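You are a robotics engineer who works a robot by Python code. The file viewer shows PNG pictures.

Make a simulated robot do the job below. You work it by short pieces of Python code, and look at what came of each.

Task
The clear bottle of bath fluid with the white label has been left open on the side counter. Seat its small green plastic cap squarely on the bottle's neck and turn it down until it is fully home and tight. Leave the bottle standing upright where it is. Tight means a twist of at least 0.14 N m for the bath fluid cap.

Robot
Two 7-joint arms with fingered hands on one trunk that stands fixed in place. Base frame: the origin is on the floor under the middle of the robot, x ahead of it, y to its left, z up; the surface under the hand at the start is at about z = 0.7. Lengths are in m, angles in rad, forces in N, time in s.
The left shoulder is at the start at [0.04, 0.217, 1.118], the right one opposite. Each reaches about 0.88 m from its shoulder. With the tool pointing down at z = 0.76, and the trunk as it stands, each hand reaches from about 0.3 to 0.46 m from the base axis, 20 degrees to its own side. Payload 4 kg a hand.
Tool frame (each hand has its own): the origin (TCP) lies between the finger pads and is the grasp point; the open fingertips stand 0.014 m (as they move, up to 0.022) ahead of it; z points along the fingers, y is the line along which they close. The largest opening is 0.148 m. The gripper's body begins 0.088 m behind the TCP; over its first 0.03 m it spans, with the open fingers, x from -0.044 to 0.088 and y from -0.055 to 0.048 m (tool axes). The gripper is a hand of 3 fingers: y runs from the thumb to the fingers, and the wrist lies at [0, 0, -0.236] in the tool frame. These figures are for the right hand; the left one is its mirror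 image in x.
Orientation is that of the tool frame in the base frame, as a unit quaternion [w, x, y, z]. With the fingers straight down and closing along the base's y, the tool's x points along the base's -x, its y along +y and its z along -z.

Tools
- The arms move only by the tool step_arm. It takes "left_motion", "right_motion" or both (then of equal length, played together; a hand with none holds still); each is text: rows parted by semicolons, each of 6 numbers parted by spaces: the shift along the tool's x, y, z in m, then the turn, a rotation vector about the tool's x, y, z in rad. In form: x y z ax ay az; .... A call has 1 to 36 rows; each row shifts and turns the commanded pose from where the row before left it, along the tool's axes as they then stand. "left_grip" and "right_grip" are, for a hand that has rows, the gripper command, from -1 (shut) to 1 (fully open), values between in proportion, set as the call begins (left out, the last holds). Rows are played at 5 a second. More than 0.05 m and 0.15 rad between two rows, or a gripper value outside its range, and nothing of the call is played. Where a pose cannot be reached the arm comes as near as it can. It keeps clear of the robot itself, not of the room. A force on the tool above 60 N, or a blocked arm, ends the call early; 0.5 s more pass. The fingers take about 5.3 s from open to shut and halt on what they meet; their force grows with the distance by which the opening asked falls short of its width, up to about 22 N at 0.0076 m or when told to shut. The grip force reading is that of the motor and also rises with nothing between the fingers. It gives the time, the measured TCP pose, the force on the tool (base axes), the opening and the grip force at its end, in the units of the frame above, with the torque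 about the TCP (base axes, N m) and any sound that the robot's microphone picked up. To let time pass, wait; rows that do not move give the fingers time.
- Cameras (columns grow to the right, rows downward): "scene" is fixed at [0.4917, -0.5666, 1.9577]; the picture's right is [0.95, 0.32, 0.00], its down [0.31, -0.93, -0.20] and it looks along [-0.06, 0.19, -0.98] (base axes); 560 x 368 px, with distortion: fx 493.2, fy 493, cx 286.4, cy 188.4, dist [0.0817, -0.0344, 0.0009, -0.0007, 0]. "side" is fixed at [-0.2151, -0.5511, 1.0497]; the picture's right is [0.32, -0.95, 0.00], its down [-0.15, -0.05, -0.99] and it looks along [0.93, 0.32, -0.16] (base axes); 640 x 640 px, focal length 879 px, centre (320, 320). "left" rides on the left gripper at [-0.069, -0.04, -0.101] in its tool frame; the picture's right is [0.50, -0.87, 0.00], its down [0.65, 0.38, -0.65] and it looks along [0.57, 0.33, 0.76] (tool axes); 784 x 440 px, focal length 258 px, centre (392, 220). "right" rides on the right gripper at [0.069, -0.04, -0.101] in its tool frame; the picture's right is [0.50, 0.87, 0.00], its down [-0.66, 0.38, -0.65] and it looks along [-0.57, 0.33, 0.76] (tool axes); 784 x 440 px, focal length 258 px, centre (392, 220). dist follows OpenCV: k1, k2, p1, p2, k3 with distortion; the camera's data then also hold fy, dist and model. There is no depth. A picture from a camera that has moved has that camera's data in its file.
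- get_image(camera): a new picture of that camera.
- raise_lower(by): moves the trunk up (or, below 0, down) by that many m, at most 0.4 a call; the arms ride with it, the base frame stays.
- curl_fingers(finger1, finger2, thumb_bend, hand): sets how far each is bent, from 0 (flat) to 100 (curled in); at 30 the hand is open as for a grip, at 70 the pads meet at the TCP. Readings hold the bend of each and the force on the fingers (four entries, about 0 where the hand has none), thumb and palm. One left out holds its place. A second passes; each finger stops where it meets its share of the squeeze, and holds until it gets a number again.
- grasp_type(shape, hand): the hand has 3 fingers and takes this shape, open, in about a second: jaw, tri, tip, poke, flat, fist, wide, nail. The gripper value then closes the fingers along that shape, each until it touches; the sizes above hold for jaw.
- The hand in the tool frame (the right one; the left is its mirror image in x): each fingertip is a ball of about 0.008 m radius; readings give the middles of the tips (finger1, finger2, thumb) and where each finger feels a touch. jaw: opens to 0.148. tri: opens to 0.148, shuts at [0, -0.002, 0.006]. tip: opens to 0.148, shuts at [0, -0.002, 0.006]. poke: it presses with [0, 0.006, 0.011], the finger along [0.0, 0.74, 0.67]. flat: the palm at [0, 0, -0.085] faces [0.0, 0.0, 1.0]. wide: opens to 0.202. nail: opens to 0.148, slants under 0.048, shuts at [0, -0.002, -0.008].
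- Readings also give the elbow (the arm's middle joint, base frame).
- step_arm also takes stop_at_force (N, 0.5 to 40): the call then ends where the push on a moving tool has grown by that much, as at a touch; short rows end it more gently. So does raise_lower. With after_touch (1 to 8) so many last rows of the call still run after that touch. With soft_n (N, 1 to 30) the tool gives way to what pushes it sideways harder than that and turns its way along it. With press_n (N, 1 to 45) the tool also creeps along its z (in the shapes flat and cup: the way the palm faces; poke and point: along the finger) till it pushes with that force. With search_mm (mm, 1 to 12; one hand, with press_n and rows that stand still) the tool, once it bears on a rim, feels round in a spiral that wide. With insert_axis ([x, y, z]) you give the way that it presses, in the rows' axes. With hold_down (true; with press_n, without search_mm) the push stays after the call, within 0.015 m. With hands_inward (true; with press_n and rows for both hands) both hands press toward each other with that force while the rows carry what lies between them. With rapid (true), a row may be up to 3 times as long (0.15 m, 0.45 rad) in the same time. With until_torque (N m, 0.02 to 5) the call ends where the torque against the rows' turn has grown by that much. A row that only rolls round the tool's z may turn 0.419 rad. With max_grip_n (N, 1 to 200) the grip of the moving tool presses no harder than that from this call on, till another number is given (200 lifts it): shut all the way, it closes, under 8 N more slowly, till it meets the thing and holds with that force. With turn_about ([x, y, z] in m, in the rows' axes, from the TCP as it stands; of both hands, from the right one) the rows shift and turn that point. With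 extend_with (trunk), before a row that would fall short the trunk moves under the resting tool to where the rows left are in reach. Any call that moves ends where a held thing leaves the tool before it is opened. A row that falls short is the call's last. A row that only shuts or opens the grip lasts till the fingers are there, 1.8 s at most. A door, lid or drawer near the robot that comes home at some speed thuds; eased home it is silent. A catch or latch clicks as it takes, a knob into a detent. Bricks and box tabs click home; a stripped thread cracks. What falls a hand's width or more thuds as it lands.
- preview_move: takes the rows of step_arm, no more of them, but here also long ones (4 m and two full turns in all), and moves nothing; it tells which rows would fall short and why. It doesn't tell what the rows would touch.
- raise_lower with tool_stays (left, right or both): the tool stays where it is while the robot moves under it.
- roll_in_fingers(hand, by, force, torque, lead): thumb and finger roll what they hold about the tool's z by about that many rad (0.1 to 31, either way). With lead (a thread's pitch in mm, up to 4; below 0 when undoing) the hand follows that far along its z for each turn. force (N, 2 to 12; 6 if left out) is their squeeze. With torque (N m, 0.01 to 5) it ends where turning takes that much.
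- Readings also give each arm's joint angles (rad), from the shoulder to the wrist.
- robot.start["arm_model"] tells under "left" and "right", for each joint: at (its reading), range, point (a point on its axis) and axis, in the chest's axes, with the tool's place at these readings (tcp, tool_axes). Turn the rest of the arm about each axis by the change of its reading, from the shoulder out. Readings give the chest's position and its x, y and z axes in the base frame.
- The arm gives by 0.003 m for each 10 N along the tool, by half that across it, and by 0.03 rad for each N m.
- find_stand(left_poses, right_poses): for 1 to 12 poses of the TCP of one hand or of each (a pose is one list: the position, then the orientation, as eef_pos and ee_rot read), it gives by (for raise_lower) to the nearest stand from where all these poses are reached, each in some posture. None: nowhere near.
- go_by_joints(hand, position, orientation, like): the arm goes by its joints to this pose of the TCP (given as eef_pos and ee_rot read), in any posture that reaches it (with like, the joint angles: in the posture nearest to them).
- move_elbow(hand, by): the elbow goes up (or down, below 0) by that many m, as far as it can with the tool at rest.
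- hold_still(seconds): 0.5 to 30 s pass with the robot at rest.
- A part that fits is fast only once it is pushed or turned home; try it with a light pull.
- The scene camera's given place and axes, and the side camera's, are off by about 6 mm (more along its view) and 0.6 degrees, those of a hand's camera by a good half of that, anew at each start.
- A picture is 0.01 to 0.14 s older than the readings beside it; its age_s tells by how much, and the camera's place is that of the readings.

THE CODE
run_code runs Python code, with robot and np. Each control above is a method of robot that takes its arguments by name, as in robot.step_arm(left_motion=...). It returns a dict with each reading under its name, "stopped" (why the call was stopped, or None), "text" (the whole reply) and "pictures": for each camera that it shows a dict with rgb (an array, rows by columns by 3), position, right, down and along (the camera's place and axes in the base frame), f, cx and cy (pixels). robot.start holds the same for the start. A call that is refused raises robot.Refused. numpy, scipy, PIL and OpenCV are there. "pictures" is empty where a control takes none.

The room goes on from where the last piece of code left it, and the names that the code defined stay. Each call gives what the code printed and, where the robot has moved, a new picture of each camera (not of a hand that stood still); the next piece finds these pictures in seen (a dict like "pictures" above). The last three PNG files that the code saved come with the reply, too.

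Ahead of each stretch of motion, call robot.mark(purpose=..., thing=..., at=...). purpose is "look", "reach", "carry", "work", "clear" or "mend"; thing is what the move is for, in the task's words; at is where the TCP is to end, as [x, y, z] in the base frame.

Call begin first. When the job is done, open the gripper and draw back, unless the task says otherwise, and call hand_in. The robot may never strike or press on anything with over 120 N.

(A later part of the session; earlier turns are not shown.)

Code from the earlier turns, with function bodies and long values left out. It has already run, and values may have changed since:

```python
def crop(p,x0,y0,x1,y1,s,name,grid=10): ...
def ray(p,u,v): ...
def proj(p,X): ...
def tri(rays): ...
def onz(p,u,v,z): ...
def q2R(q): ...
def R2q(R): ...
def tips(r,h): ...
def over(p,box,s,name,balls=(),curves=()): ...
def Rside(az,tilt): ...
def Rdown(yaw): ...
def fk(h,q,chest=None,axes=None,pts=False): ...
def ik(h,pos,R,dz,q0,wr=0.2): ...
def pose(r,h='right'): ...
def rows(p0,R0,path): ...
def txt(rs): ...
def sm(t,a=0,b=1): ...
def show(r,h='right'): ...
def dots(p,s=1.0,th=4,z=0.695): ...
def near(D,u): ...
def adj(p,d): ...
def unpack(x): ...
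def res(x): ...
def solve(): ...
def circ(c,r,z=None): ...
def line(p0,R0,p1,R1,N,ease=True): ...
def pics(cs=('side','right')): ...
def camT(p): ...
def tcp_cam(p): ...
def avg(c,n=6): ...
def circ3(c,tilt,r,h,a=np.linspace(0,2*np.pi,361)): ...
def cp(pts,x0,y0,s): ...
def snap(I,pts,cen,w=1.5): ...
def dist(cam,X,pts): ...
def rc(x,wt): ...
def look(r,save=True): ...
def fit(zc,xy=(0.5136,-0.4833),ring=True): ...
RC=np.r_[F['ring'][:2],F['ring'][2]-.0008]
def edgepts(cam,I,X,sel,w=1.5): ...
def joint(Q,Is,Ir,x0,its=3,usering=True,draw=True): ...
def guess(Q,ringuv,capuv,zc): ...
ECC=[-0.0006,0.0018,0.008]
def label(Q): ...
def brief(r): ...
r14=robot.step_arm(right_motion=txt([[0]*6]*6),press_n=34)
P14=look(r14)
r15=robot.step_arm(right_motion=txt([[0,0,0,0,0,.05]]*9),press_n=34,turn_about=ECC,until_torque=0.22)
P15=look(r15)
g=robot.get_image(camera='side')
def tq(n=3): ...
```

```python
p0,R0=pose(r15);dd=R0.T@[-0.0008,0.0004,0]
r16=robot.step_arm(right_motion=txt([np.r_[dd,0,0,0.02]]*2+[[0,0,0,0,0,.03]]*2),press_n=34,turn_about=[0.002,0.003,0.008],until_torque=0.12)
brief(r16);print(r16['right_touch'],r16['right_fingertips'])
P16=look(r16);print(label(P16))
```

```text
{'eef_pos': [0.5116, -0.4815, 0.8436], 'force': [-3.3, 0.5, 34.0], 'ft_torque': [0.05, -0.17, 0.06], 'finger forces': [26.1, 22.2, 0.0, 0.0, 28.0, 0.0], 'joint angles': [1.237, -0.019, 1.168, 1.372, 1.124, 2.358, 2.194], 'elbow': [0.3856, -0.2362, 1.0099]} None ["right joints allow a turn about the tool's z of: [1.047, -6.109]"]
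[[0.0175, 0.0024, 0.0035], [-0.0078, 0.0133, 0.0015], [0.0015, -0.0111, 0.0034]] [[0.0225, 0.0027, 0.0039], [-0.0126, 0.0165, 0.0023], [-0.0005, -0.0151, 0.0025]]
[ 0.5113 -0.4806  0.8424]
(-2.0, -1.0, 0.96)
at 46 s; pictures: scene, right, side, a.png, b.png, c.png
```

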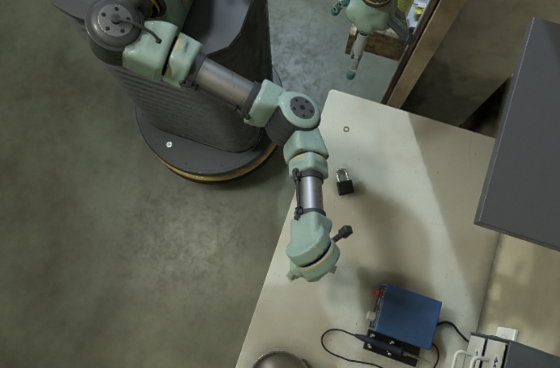

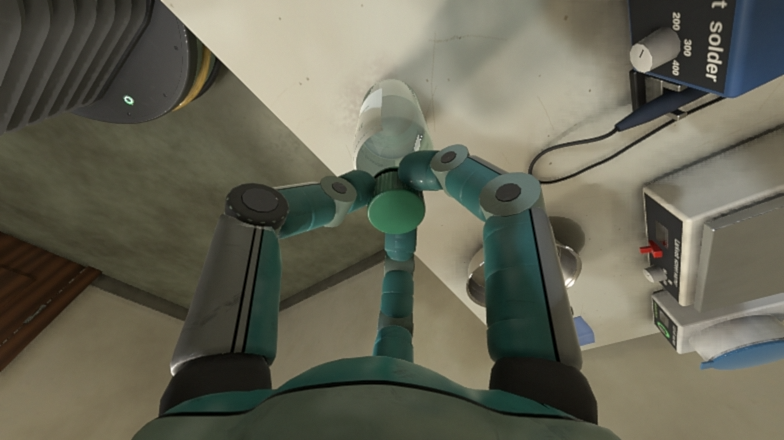

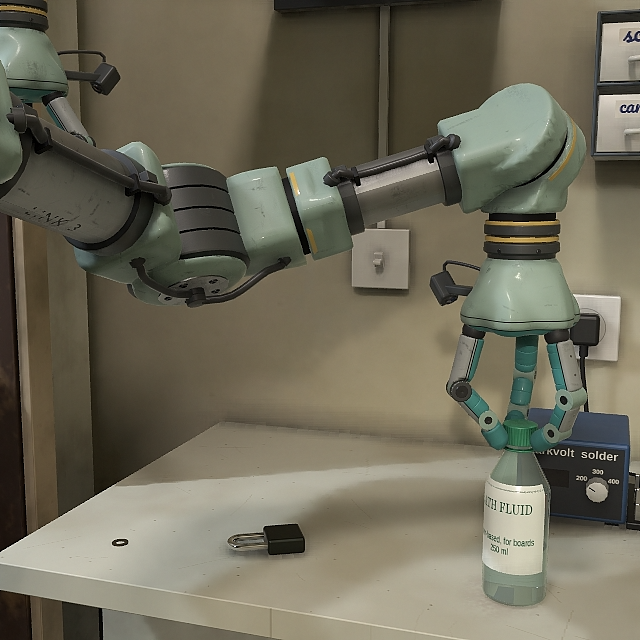

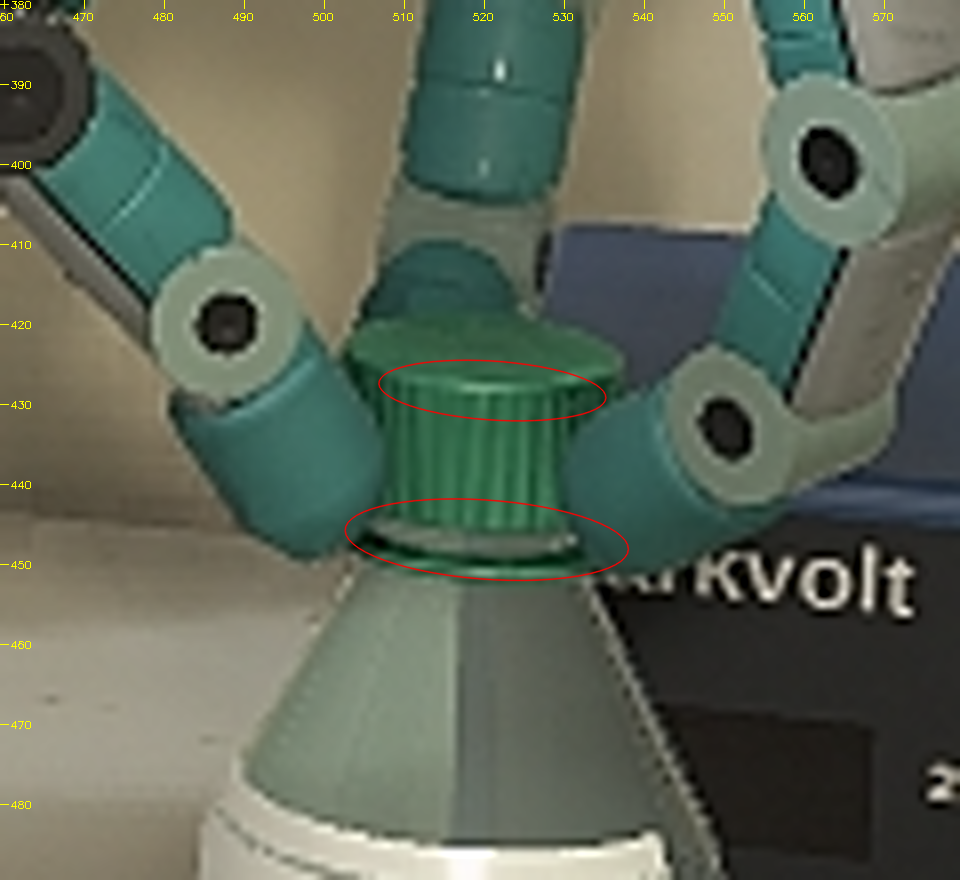

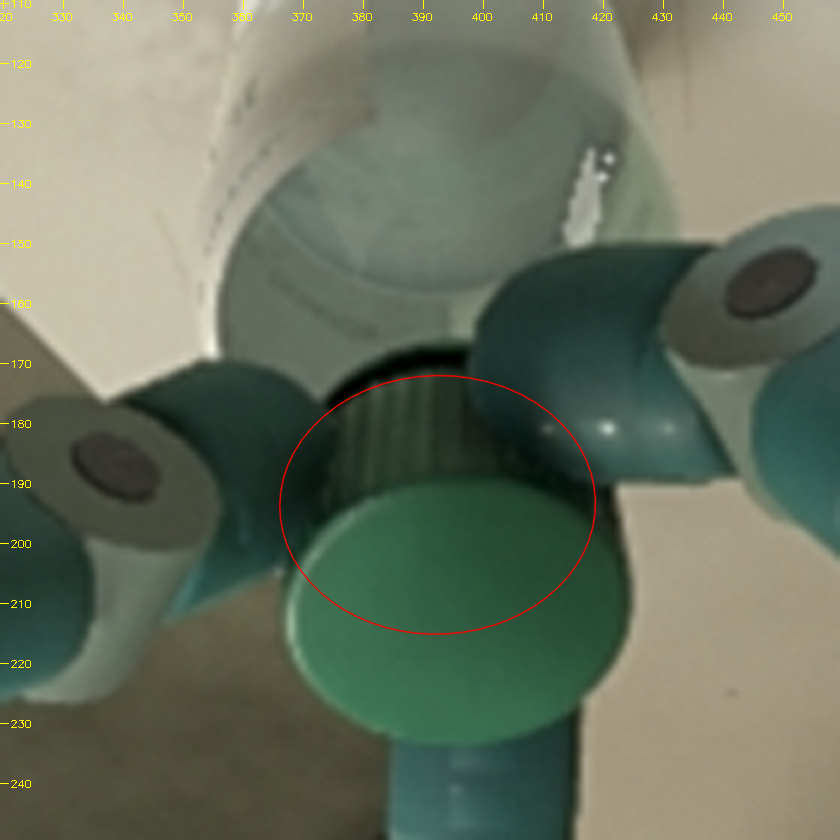

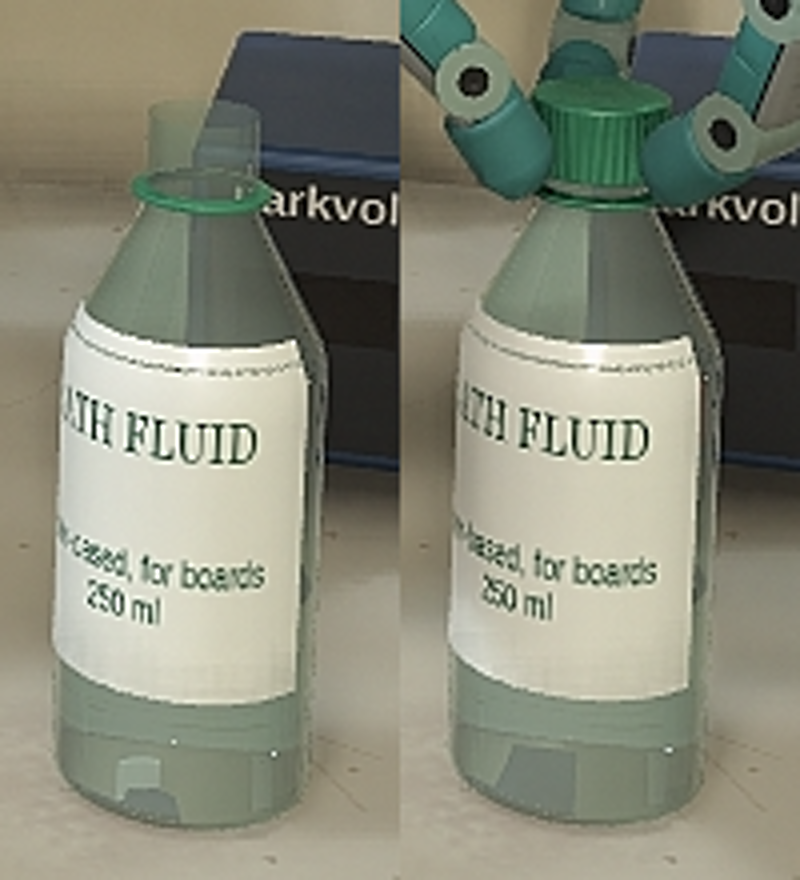

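```python
robot.mark(purpose='mend',thing='green plastic cap',at=[0.514,-0.482,0.844])
p0,R0=pose(r16);dd=R0.T@[0.0003,-0.00005,0]
r17=robot.step_arm(right_motion=txt([np.r_[dd,0,0,-0.05]]*4),press_n=32)
brief(r17);print(r17['right_touch'],r17['right_fingertips'])
P17=look(r17);print(label(P17))
```

```text
{'eef_pos': [0.5133, -0.4824, 0.8441], 'force': [-3.3, 0.8, 31.7], 'ft_torque': [0.05, -0.02, -0.08], 'finger forces': [23.5, 25.9, 0.0, 0.1, 27.9, 0.0], 'joint angles': [1.251, -0.024, 1.189, 1.37, 1.129, 2.321, 2.025], 'elbow': [0.39, -0.2345, 1.0141]} None ["right joints allow a turn about the tool's z of: [1.222, -5.934]"]
[[0.0152, 0.0053, 0.0037], [-0.0105, 0.011, 0.0026], [-0.0005, -0.0116, 0.0046]] [[0.02, 0.0047, 0.0035], [-0.0122, 0.0135, 0.0026], [-0.0005, -0.0151, 0.0025]]
[ 0.5124 -0.4804  0.844 ]
(-1.5, -1.0, 0.88)
at 47 s; pictures: scene, right, side, a.png, b.png, c.png
```

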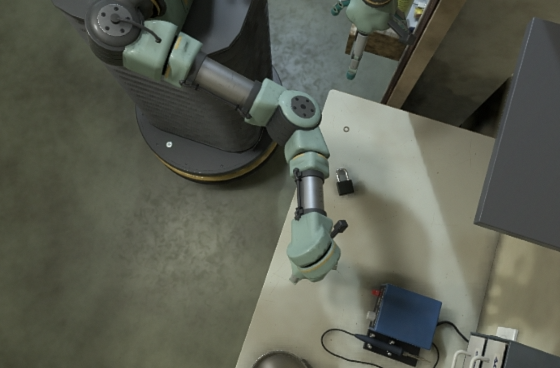

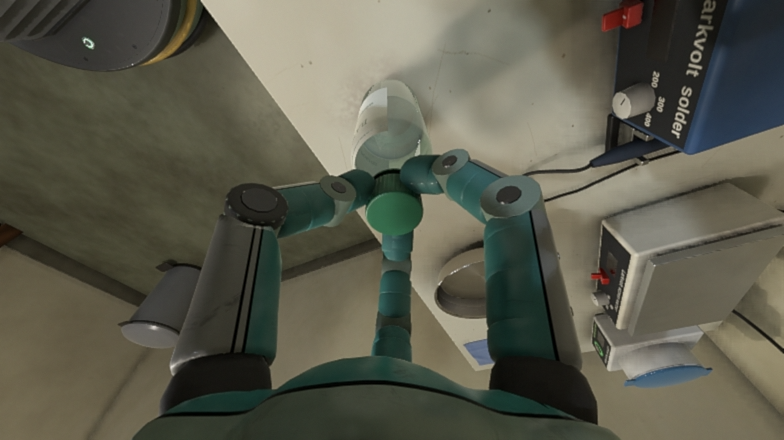

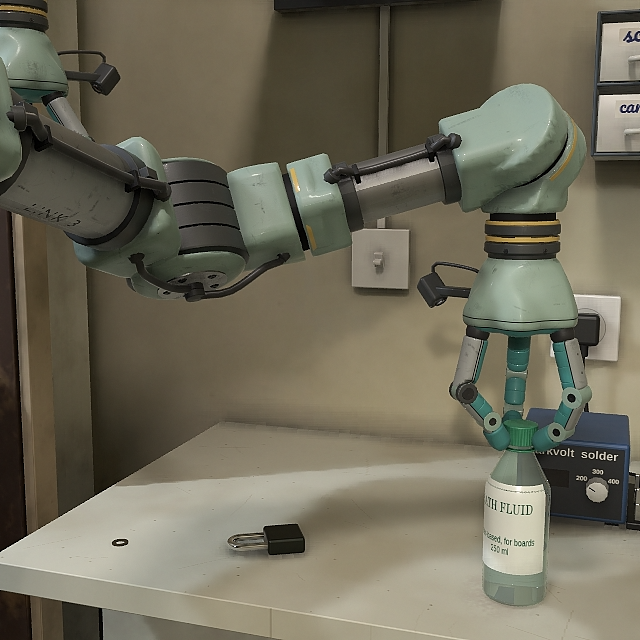

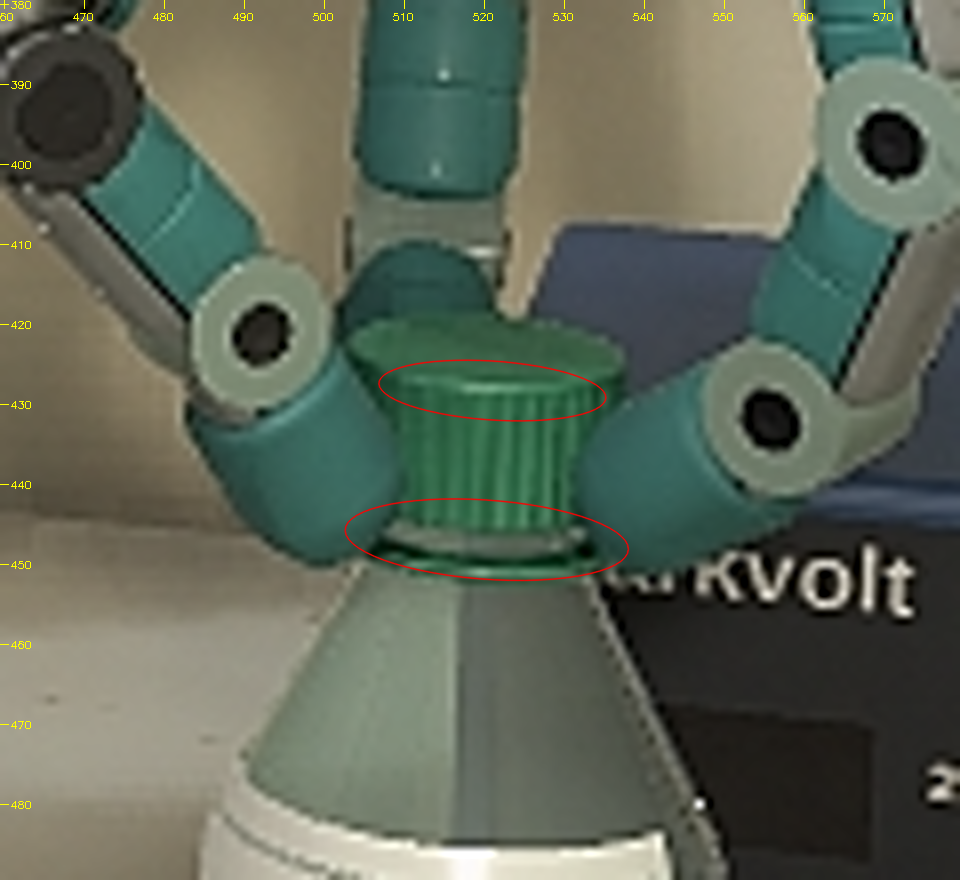

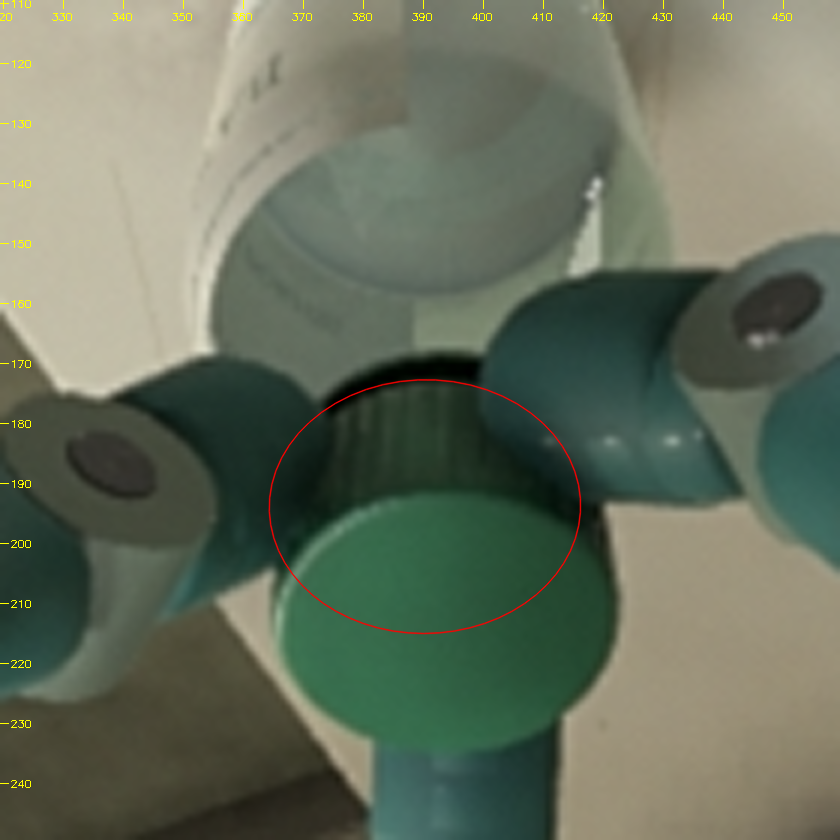

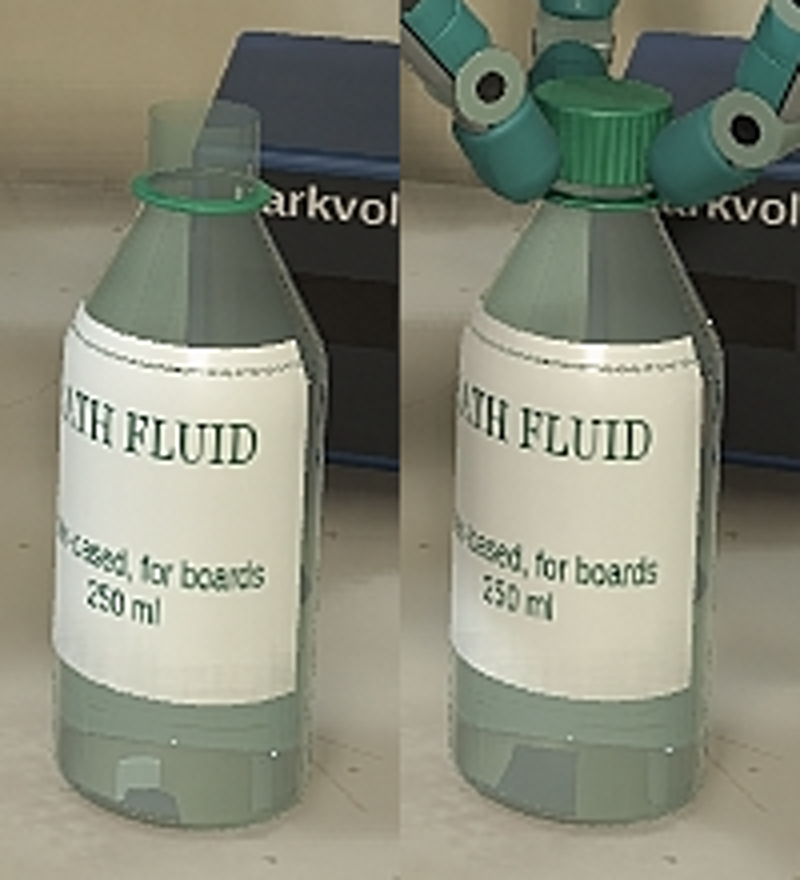

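```python
robot.mark(purpose='work',thing='green plastic cap',at=[0.511,-0.482,0.844])
p0,R0=pose(r17);dd=R0.T@[-0.0006,0.0001,0]
r18=robot.step_arm(right_motion=txt([np.r_[dd,0,0,0.02]]*4+[[0,0,0,0,0,.02]]*2),press_n=29,max_grip_n=15,right_grip=-1,until_torque=0.29)
brief(r18);print(r18['right_touch'],r18['right_fingertips'],r18['right_grasp_force'])
P18=look(r18);print(label(P18))
```

```text
{'eef_pos': [0.5124, -0.4805, 0.8424], 'force': [-0.3, -0.2, 28.2], 'ft_torque': [0.05, -0.1, 0.08], 'finger forces': [18.8, 17.2, 0.1, 0.1, 18.1, 0.0], 'joint angles': [1.241, -0.026, 1.175, 1.384, 1.124, 2.344, 2.11], 'elbow': [0.3888, -0.2363, 1.0114]} None ["right joints allow a turn about the tool's z of: [1.047, -5.934]"]
[[0.0159, 0.0045, 0.0045], [-0.0085, 0.0122, 0.0022], [0.0012, -0.0098, 0.0037]] [[0.0214, 0.0049, 0.0041], [-0.013, 0.0152, 0.0029], [0.0004, -0.0141, 0.0036]] 14.9
[ 0.5122 -0.4808  0.8431]
(-2.0, -1.0, 0.95)
at 49 s; pictures: scene, right, side, a.png, b.png, c.png
```

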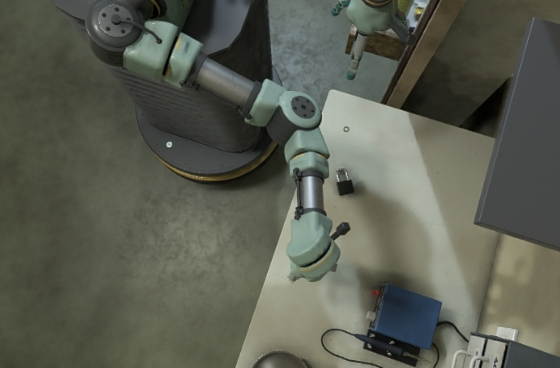

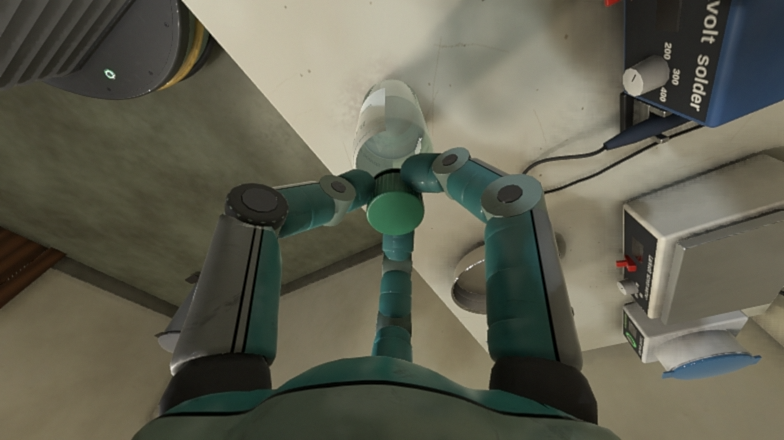

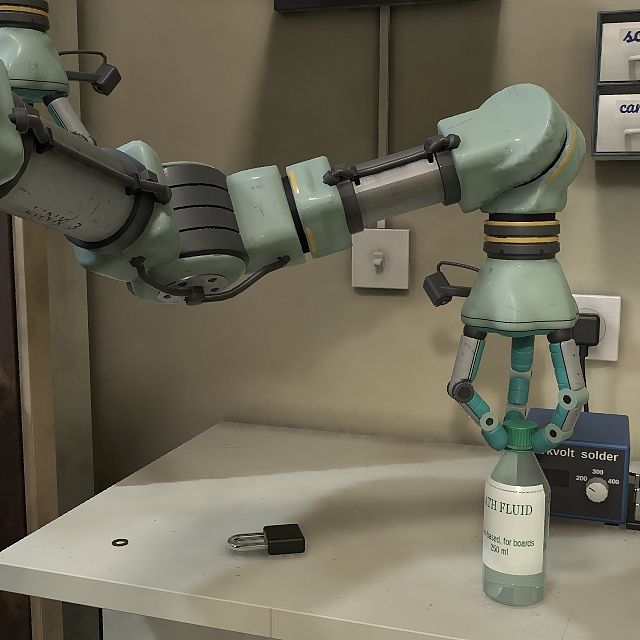

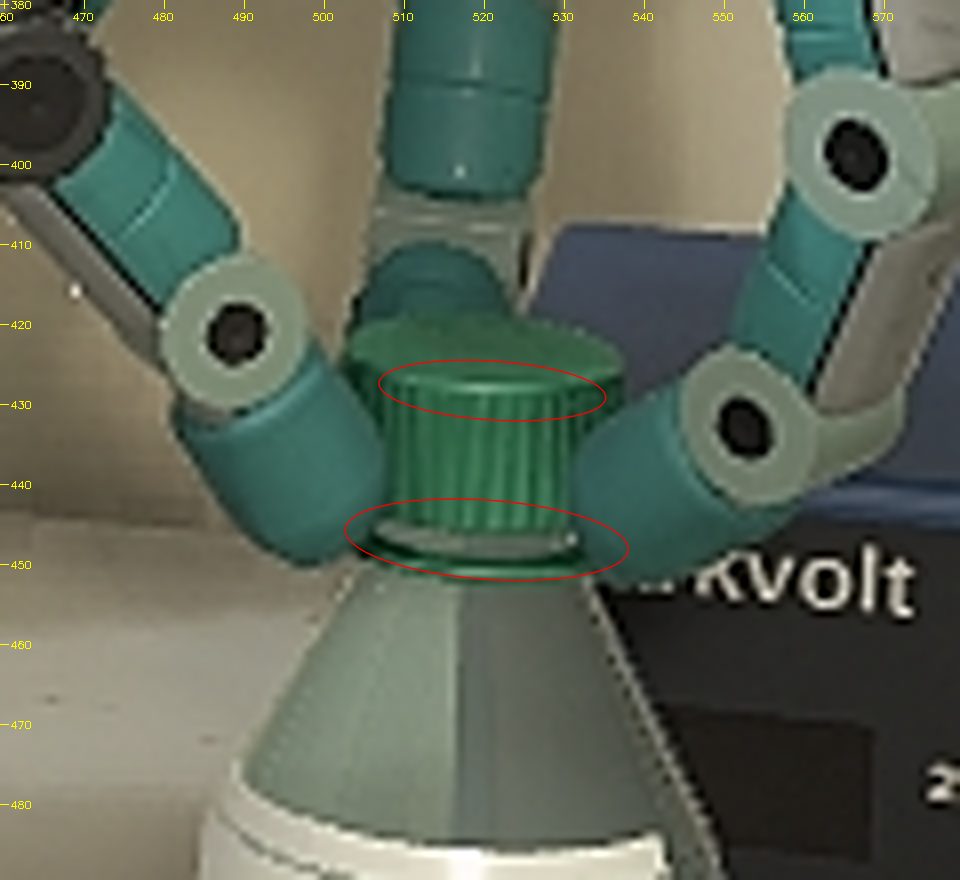

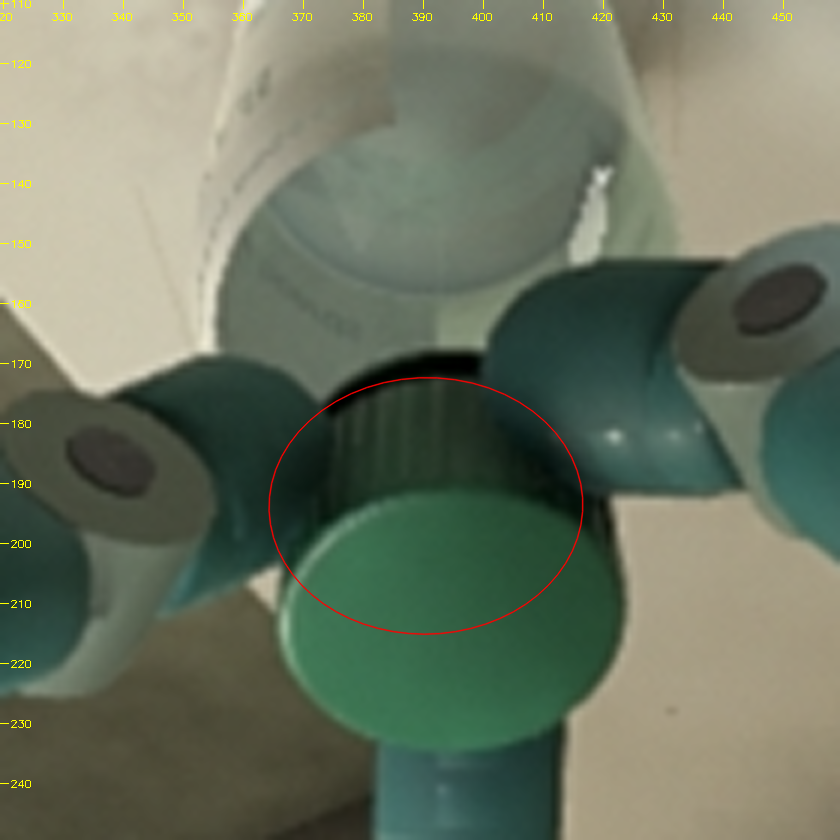

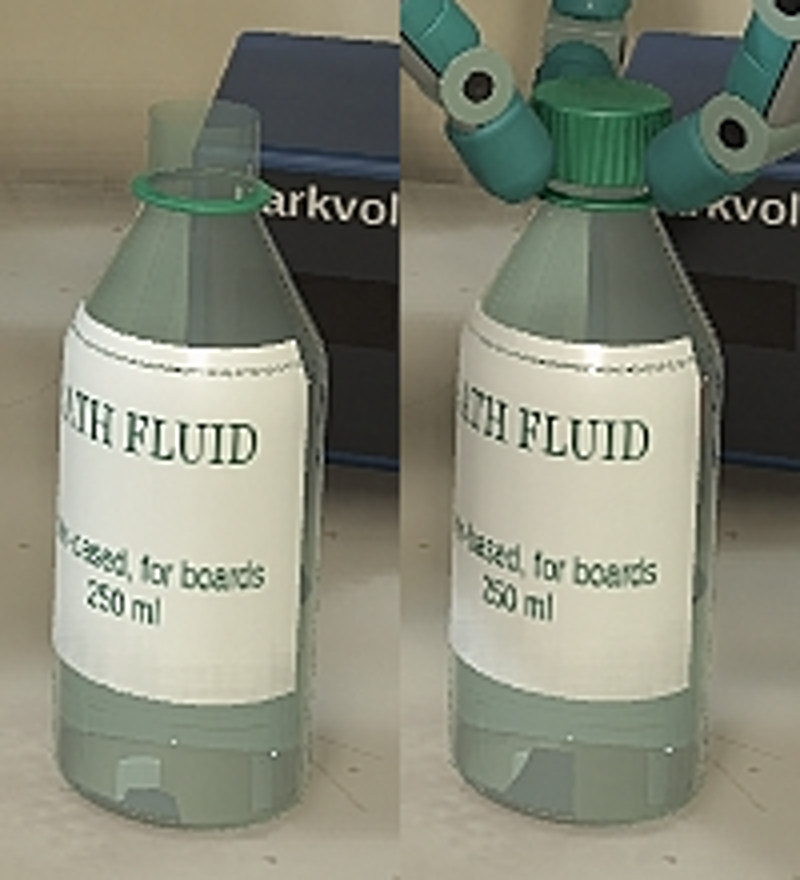

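```python
robot.mark(purpose='mend',thing='green plastic cap',at=[0.516,-0.482,0.851])
r19=robot.step_arm(right_motion=txt([[0,0,0,0,0,-0.02]]+[[0]*6]*4),press_n=1)
brief(r19)
p0,R0=pose(r19)
path=[(p0,R0)]*2+line(p0,R0,np.array([p0[0]+0.0035,p0[1]-0.001,0.851]),R0,3,False)
r20=robot.step_arm(right_motion=txt(rows(p0,R0,path)),right_grip=-0.42)
brief(r20);print(r20['right_fingertips'],r20['right_opening'])
P20=look(r20);print(label(P20))
```

```text
{'eef_pos': [0.5111, -0.4812, 0.8454], 'force': [0.5, -0.8, 4.0], 'mean force': [0.65, -0.57, 7.8], 'ft_torque': [-0.04, 0.01, 0.02], 'finger forces': [13.2, 14.0, 0.0, 0.0, 12.9, 0.1], 'joint angles': [1.264, -0.03, 1.194, 1.386, 1.08, 2.354, 2.079], 'elbow': [0.3935, -0.2345, 1.019]} None ["right joints allow a turn about the tool's z of: [1.047, -5.934]"]
{'eef_pos': [0.513, -0.4841, 0.8508], 'force': [-0.3, 0.3, -0.2], 'ft_torque': [-0.02, 0.0, -0.01], 'finger forces': [0.0, 0.0, 0.0, 0.0, 0.0, 0.0], 'joint angles': [1.274, -0.023, 1.19, 1.37, 1.073, 2.36, 2.084], 'elbow': [0.3922, -0.2393, 1.0214]} None ["right joints allow a turn about the tool's z of: [1.047, -5.934]"]
[[0.0257, 0.014, 0.0057], [-0.0253, 0.0155, 0.0066], [-0.0007, -0.0285, 0.0066]] 0.0439
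[ 0.5137 -0.4825  0.8515]
(-4.5, -0.5, 0.73)
at 53 s; pictures: scene, right, side, a.png, b.png, c.png
```

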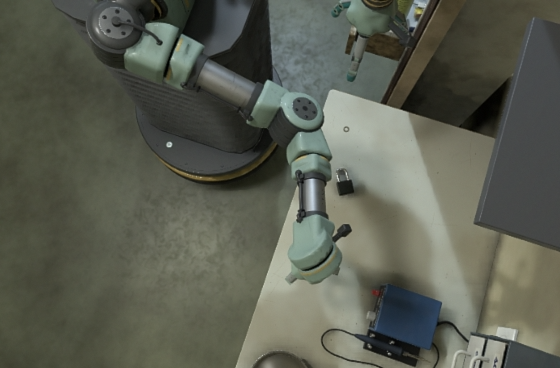

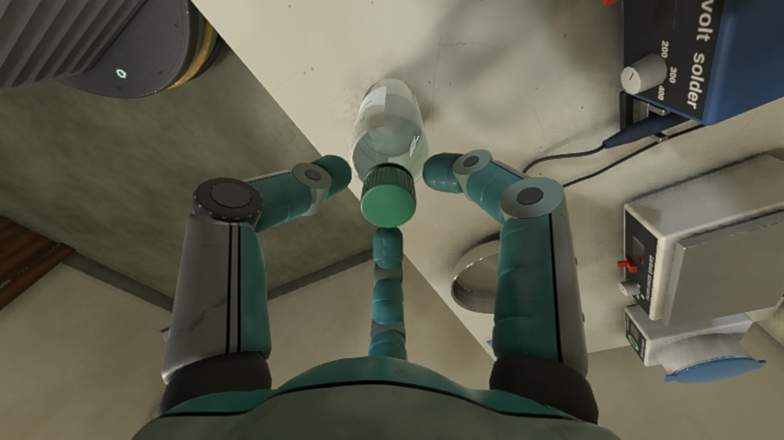

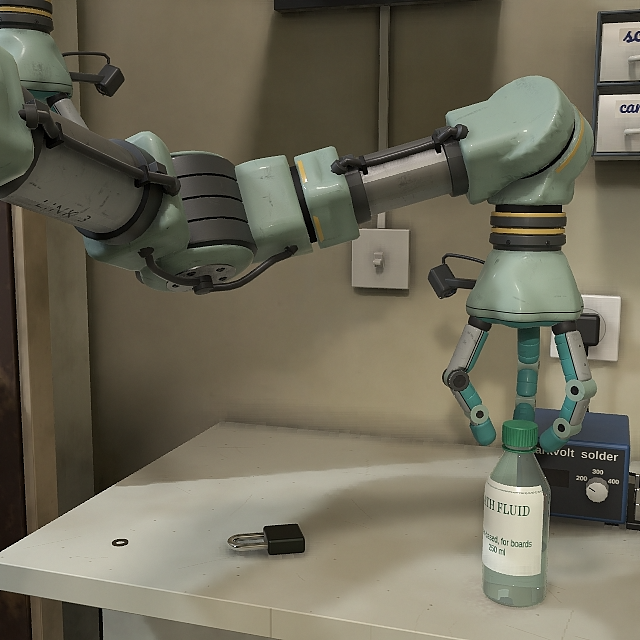

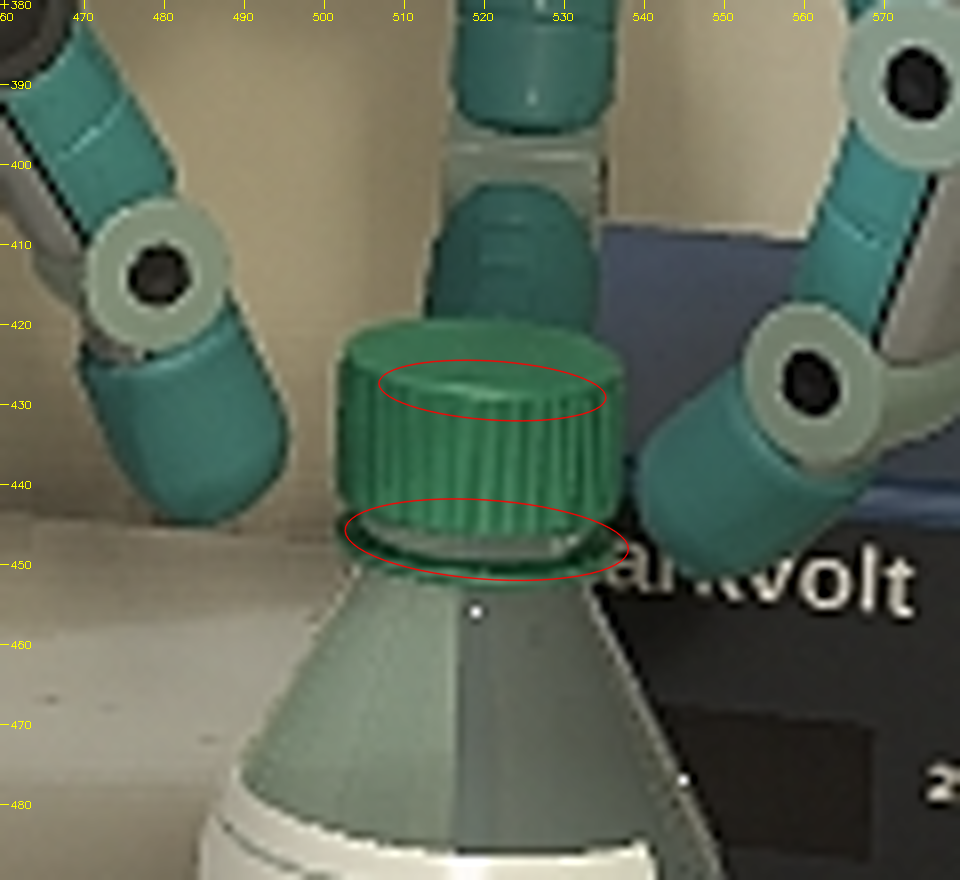

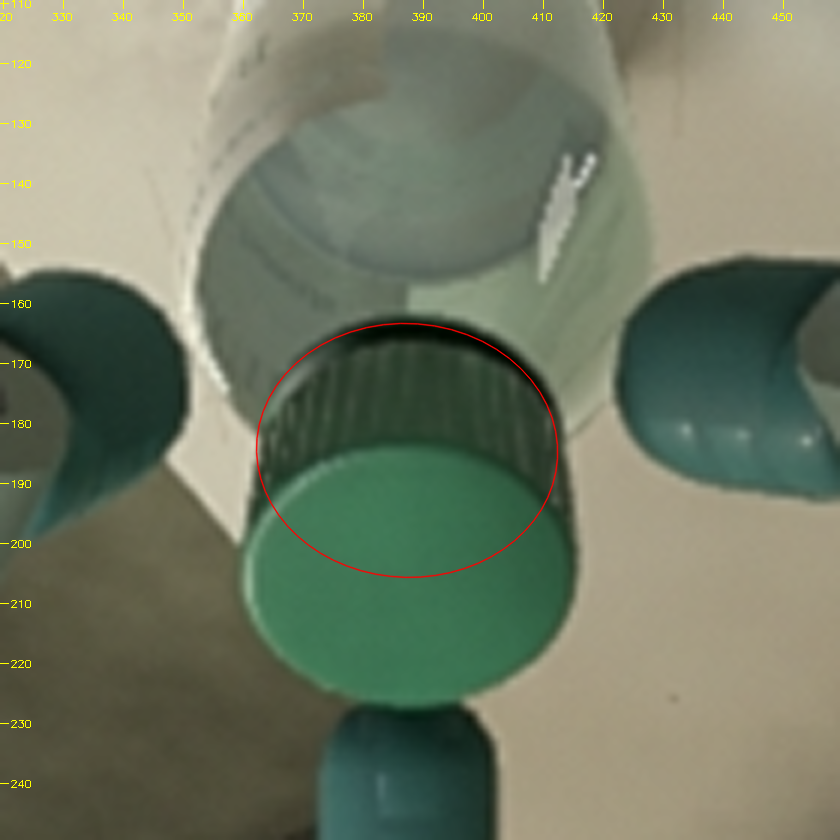

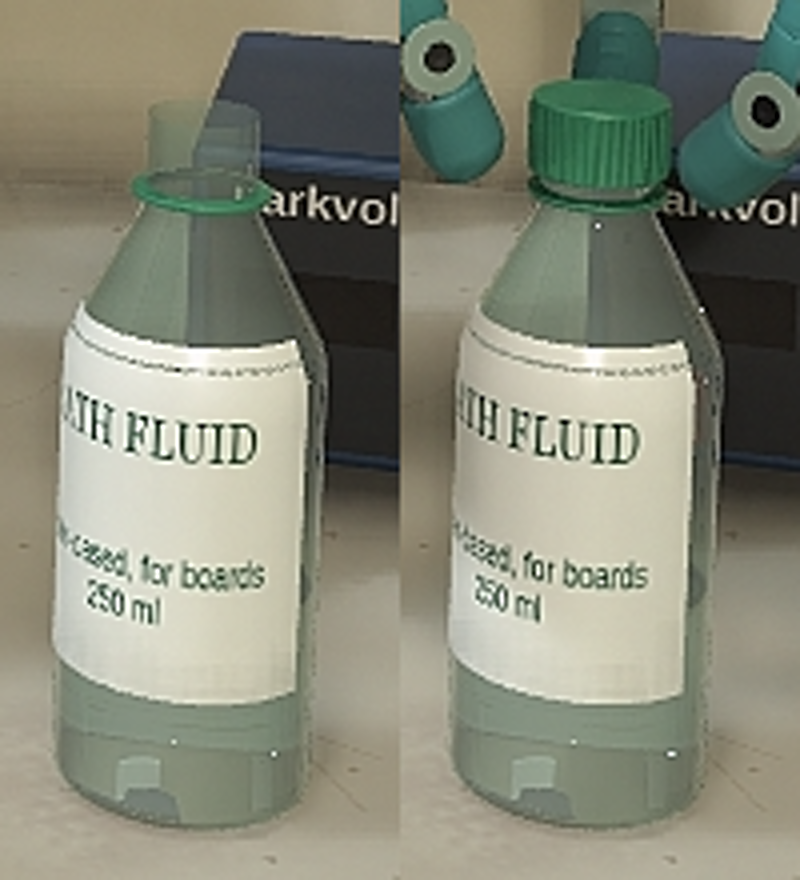

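```python
Is,Ir=avg('side',4),avg('right',4)
RC0=RC.copy();RC=RC0+[0.0005,0.0011,0]
x20=joint(P20,Is,Ir,guess(P20,(387.7,183),(387.7,205.5),.8515),its=4,draw=False)
robot.mark(purpose='work',thing='green plastic cap',at=[0.5135,-0.483,0.848])
r21=robot.step_arm(right_motion=txt([[0,0,0.0005,0,0,0]]+[[0]*6]*5),right_grip=-1,max_grip_n=18)
brief(r21);print(r21['right_touch'],r21['right_fingertips'])
r22=robot.step_arm(right_motion=txt([[0]*6]*6),press_n=32)
brief(r22);print(r22['right_touch'],r22['right_fingertips'])
P22=look(r22);print(label(P22))
```

```text
[ 0.5142 -0.4821  0.8509  0.0055 -0.0098 -0.0007 -0.0001 -0.0025  0.014
  0.0155] rms 0.38158400118502506 bottom-ring [0.0003 0.0001 0.0047]
{'eef_pos': [0.5145, -0.4834, 0.8495], 'force': [0.3, 0.0, 0.7], 'mean force': [0.03, 0.09, 0.01], 'ft_torque': [0.0, 0.03, 0.03], 'finger forces': [10.6, 10.5, 0.1, 0.0, 10.8, 0.0], 'joint angles': [1.272, -0.021, 1.189, 1.368, 1.077, 2.36, 2.086], 'elbow': [0.3941, -0.2362, 1.0249]} None ["right joints allow a turn about the tool's z of: [1.047, -5.934]"]
[[0.0121, 0.0069, 0.0047], [-0.012, 0.0066, 0.005], [0.0, -0.0135, 0.0055]] [[0.0162, 0.0093, 0.0046], [-0.0168, 0.0103, 0.0056], [0.0005, -0.0192, 0.0049]]
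{'eef_pos': [0.5136, -0.4829, 0.8434], 'force': [-1.4, -1.0, 30.3], 'mean force': [-0.33, -0.05, 17.46], 'ft_torque': [0.0, 0.01, 0.0], 'finger forces': [20.9, 20.6, 0.1, 0.0, 21.0, 0.1], 'joint angles': [1.244, -0.016, 1.169, 1.358, 1.124, 2.349, 2.107], 'elbow': [0.3894, -0.2399, 1.0135]} None ["right joints allow a turn about the tool's z of: [1.047, -5.934]"]
[[0.0124, 0.0067, 0.0034], [-0.0122, 0.0083, 0.0038], [0.0009, -0.0142, 0.0041]] [[0.0148, 0.0092, 0.0041], [-0.0166, 0.0094, 0.0042], [0.0003, -0.018, 0.0034]]
[ 0.516  -0.4817  0.8441]
(-4.25, -0.75, 0.7)
at 57 s; pictures: scene, right, side, a.png, b.png, c.png
```

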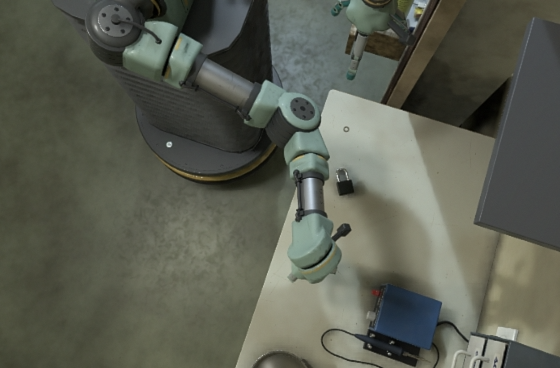

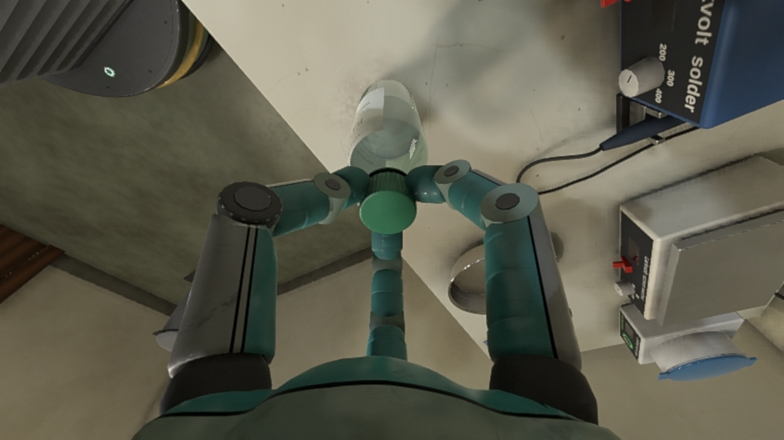

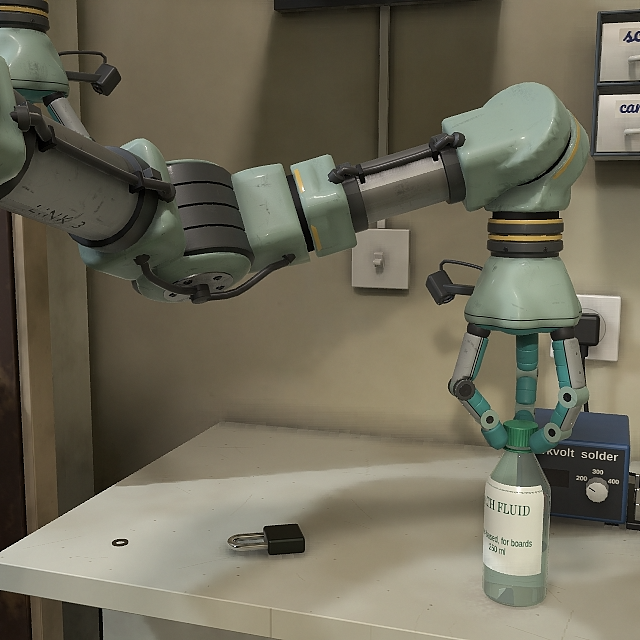

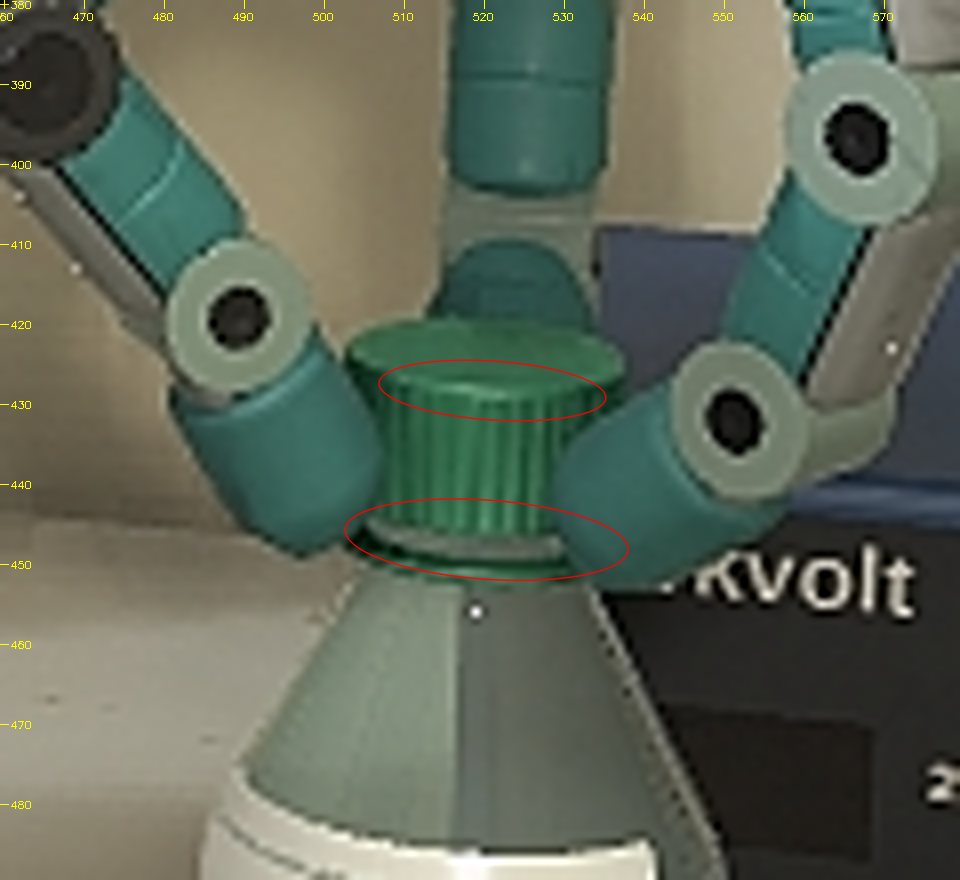

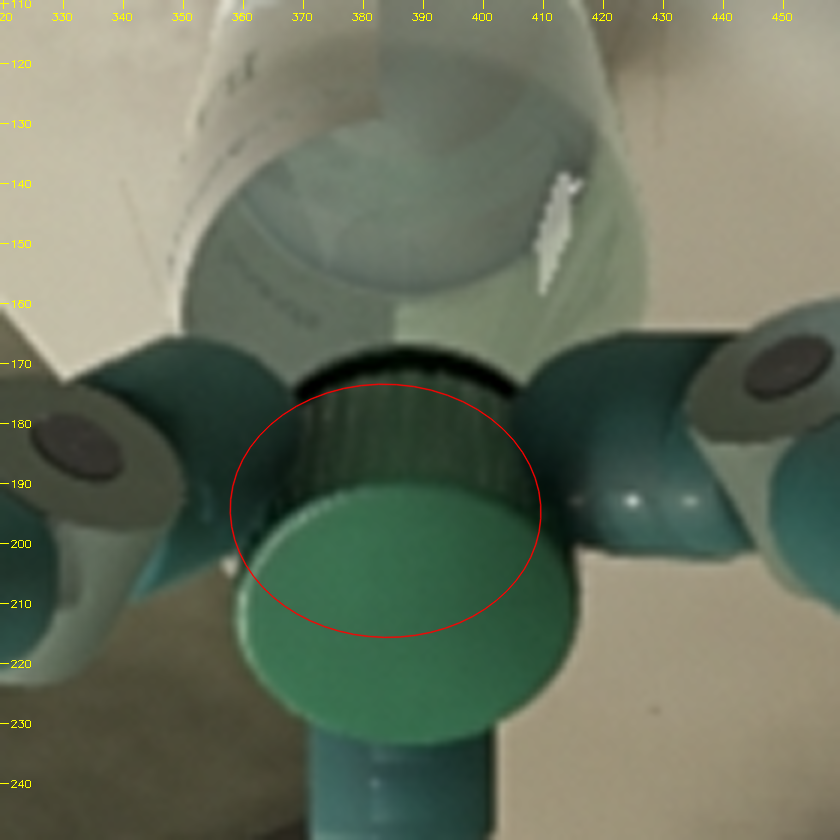

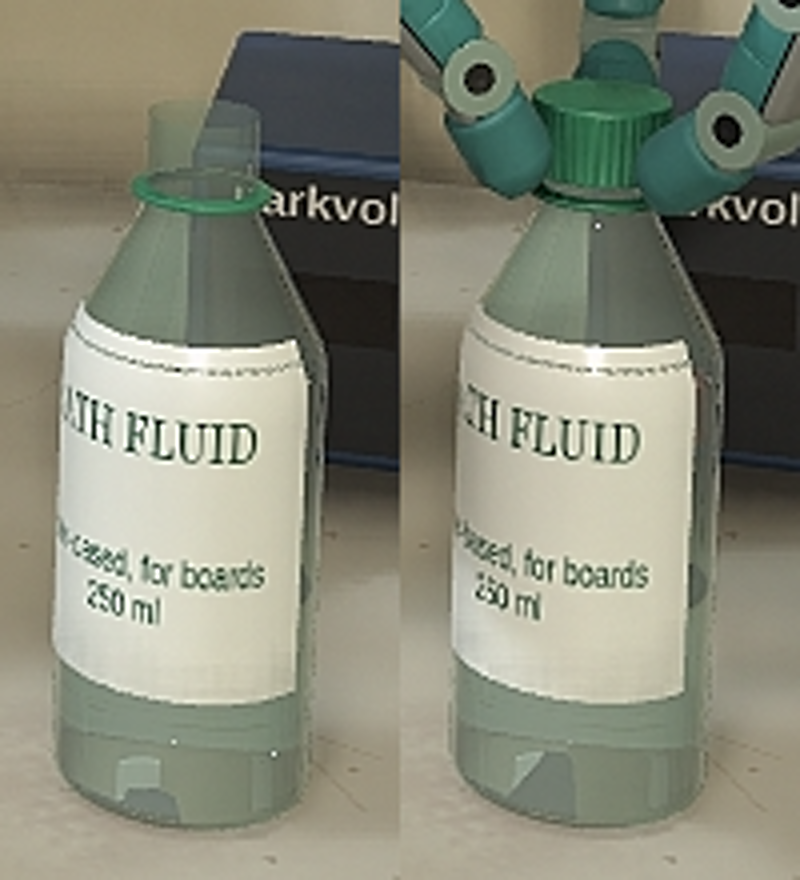

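```python
A22=avg('side',4)
p0,R0=pose(r22);dd=R0.T@[-0.0002,-0.0001,0]
r23=robot.step_arm(right_motion=txt([np.r_[dd,0,0,0.02]]*3+[[0,0,0,0,0,.02]]*4),press_n=33,until_torque=0.18)
brief(r23);print(r23['right_touch'],r23['right_fingertips'],r22['right_ee_rot'],r23['right_ee_rot'])
P23=look(r23);print(label(P23))
```

```text
{'eef_pos': [0.5138, -0.4846, 0.8442], 'force': [-3.8, -0.1, 32.1], 'ft_torque': [0.03, -0.05, 0.08], 'finger forces': [22.0, 19.2, 0.0, 0.0, 22.6, 0.0], 'joint angles': [1.229, -0.007, 1.145, 1.356, 1.127, 2.377, 2.236], 'elbow': [0.3892, -0.2407, 1.0074]} None ["right joints allow a turn about the tool's z of: [0.873, -6.109]"]
[[0.014, 0.0061, 0.0032], [-0.0096, 0.0089, 0.0036], [0.0016, -0.0133, 0.0035]] [[0.0185, 0.008, 0.0043], [-0.0147, 0.0117, 0.0042], [0.0001, -0.0185, 0.0046]] [0.007, 0.966, 0.257, 0.003] [0.008, 0.982, 0.189, 0.004]
[ 0.5144 -0.4833  0.843 ]
(-4.75, -1.0, 0.75)
at 59 s; pictures: scene, right, side, a.png, b.png, c.png
```

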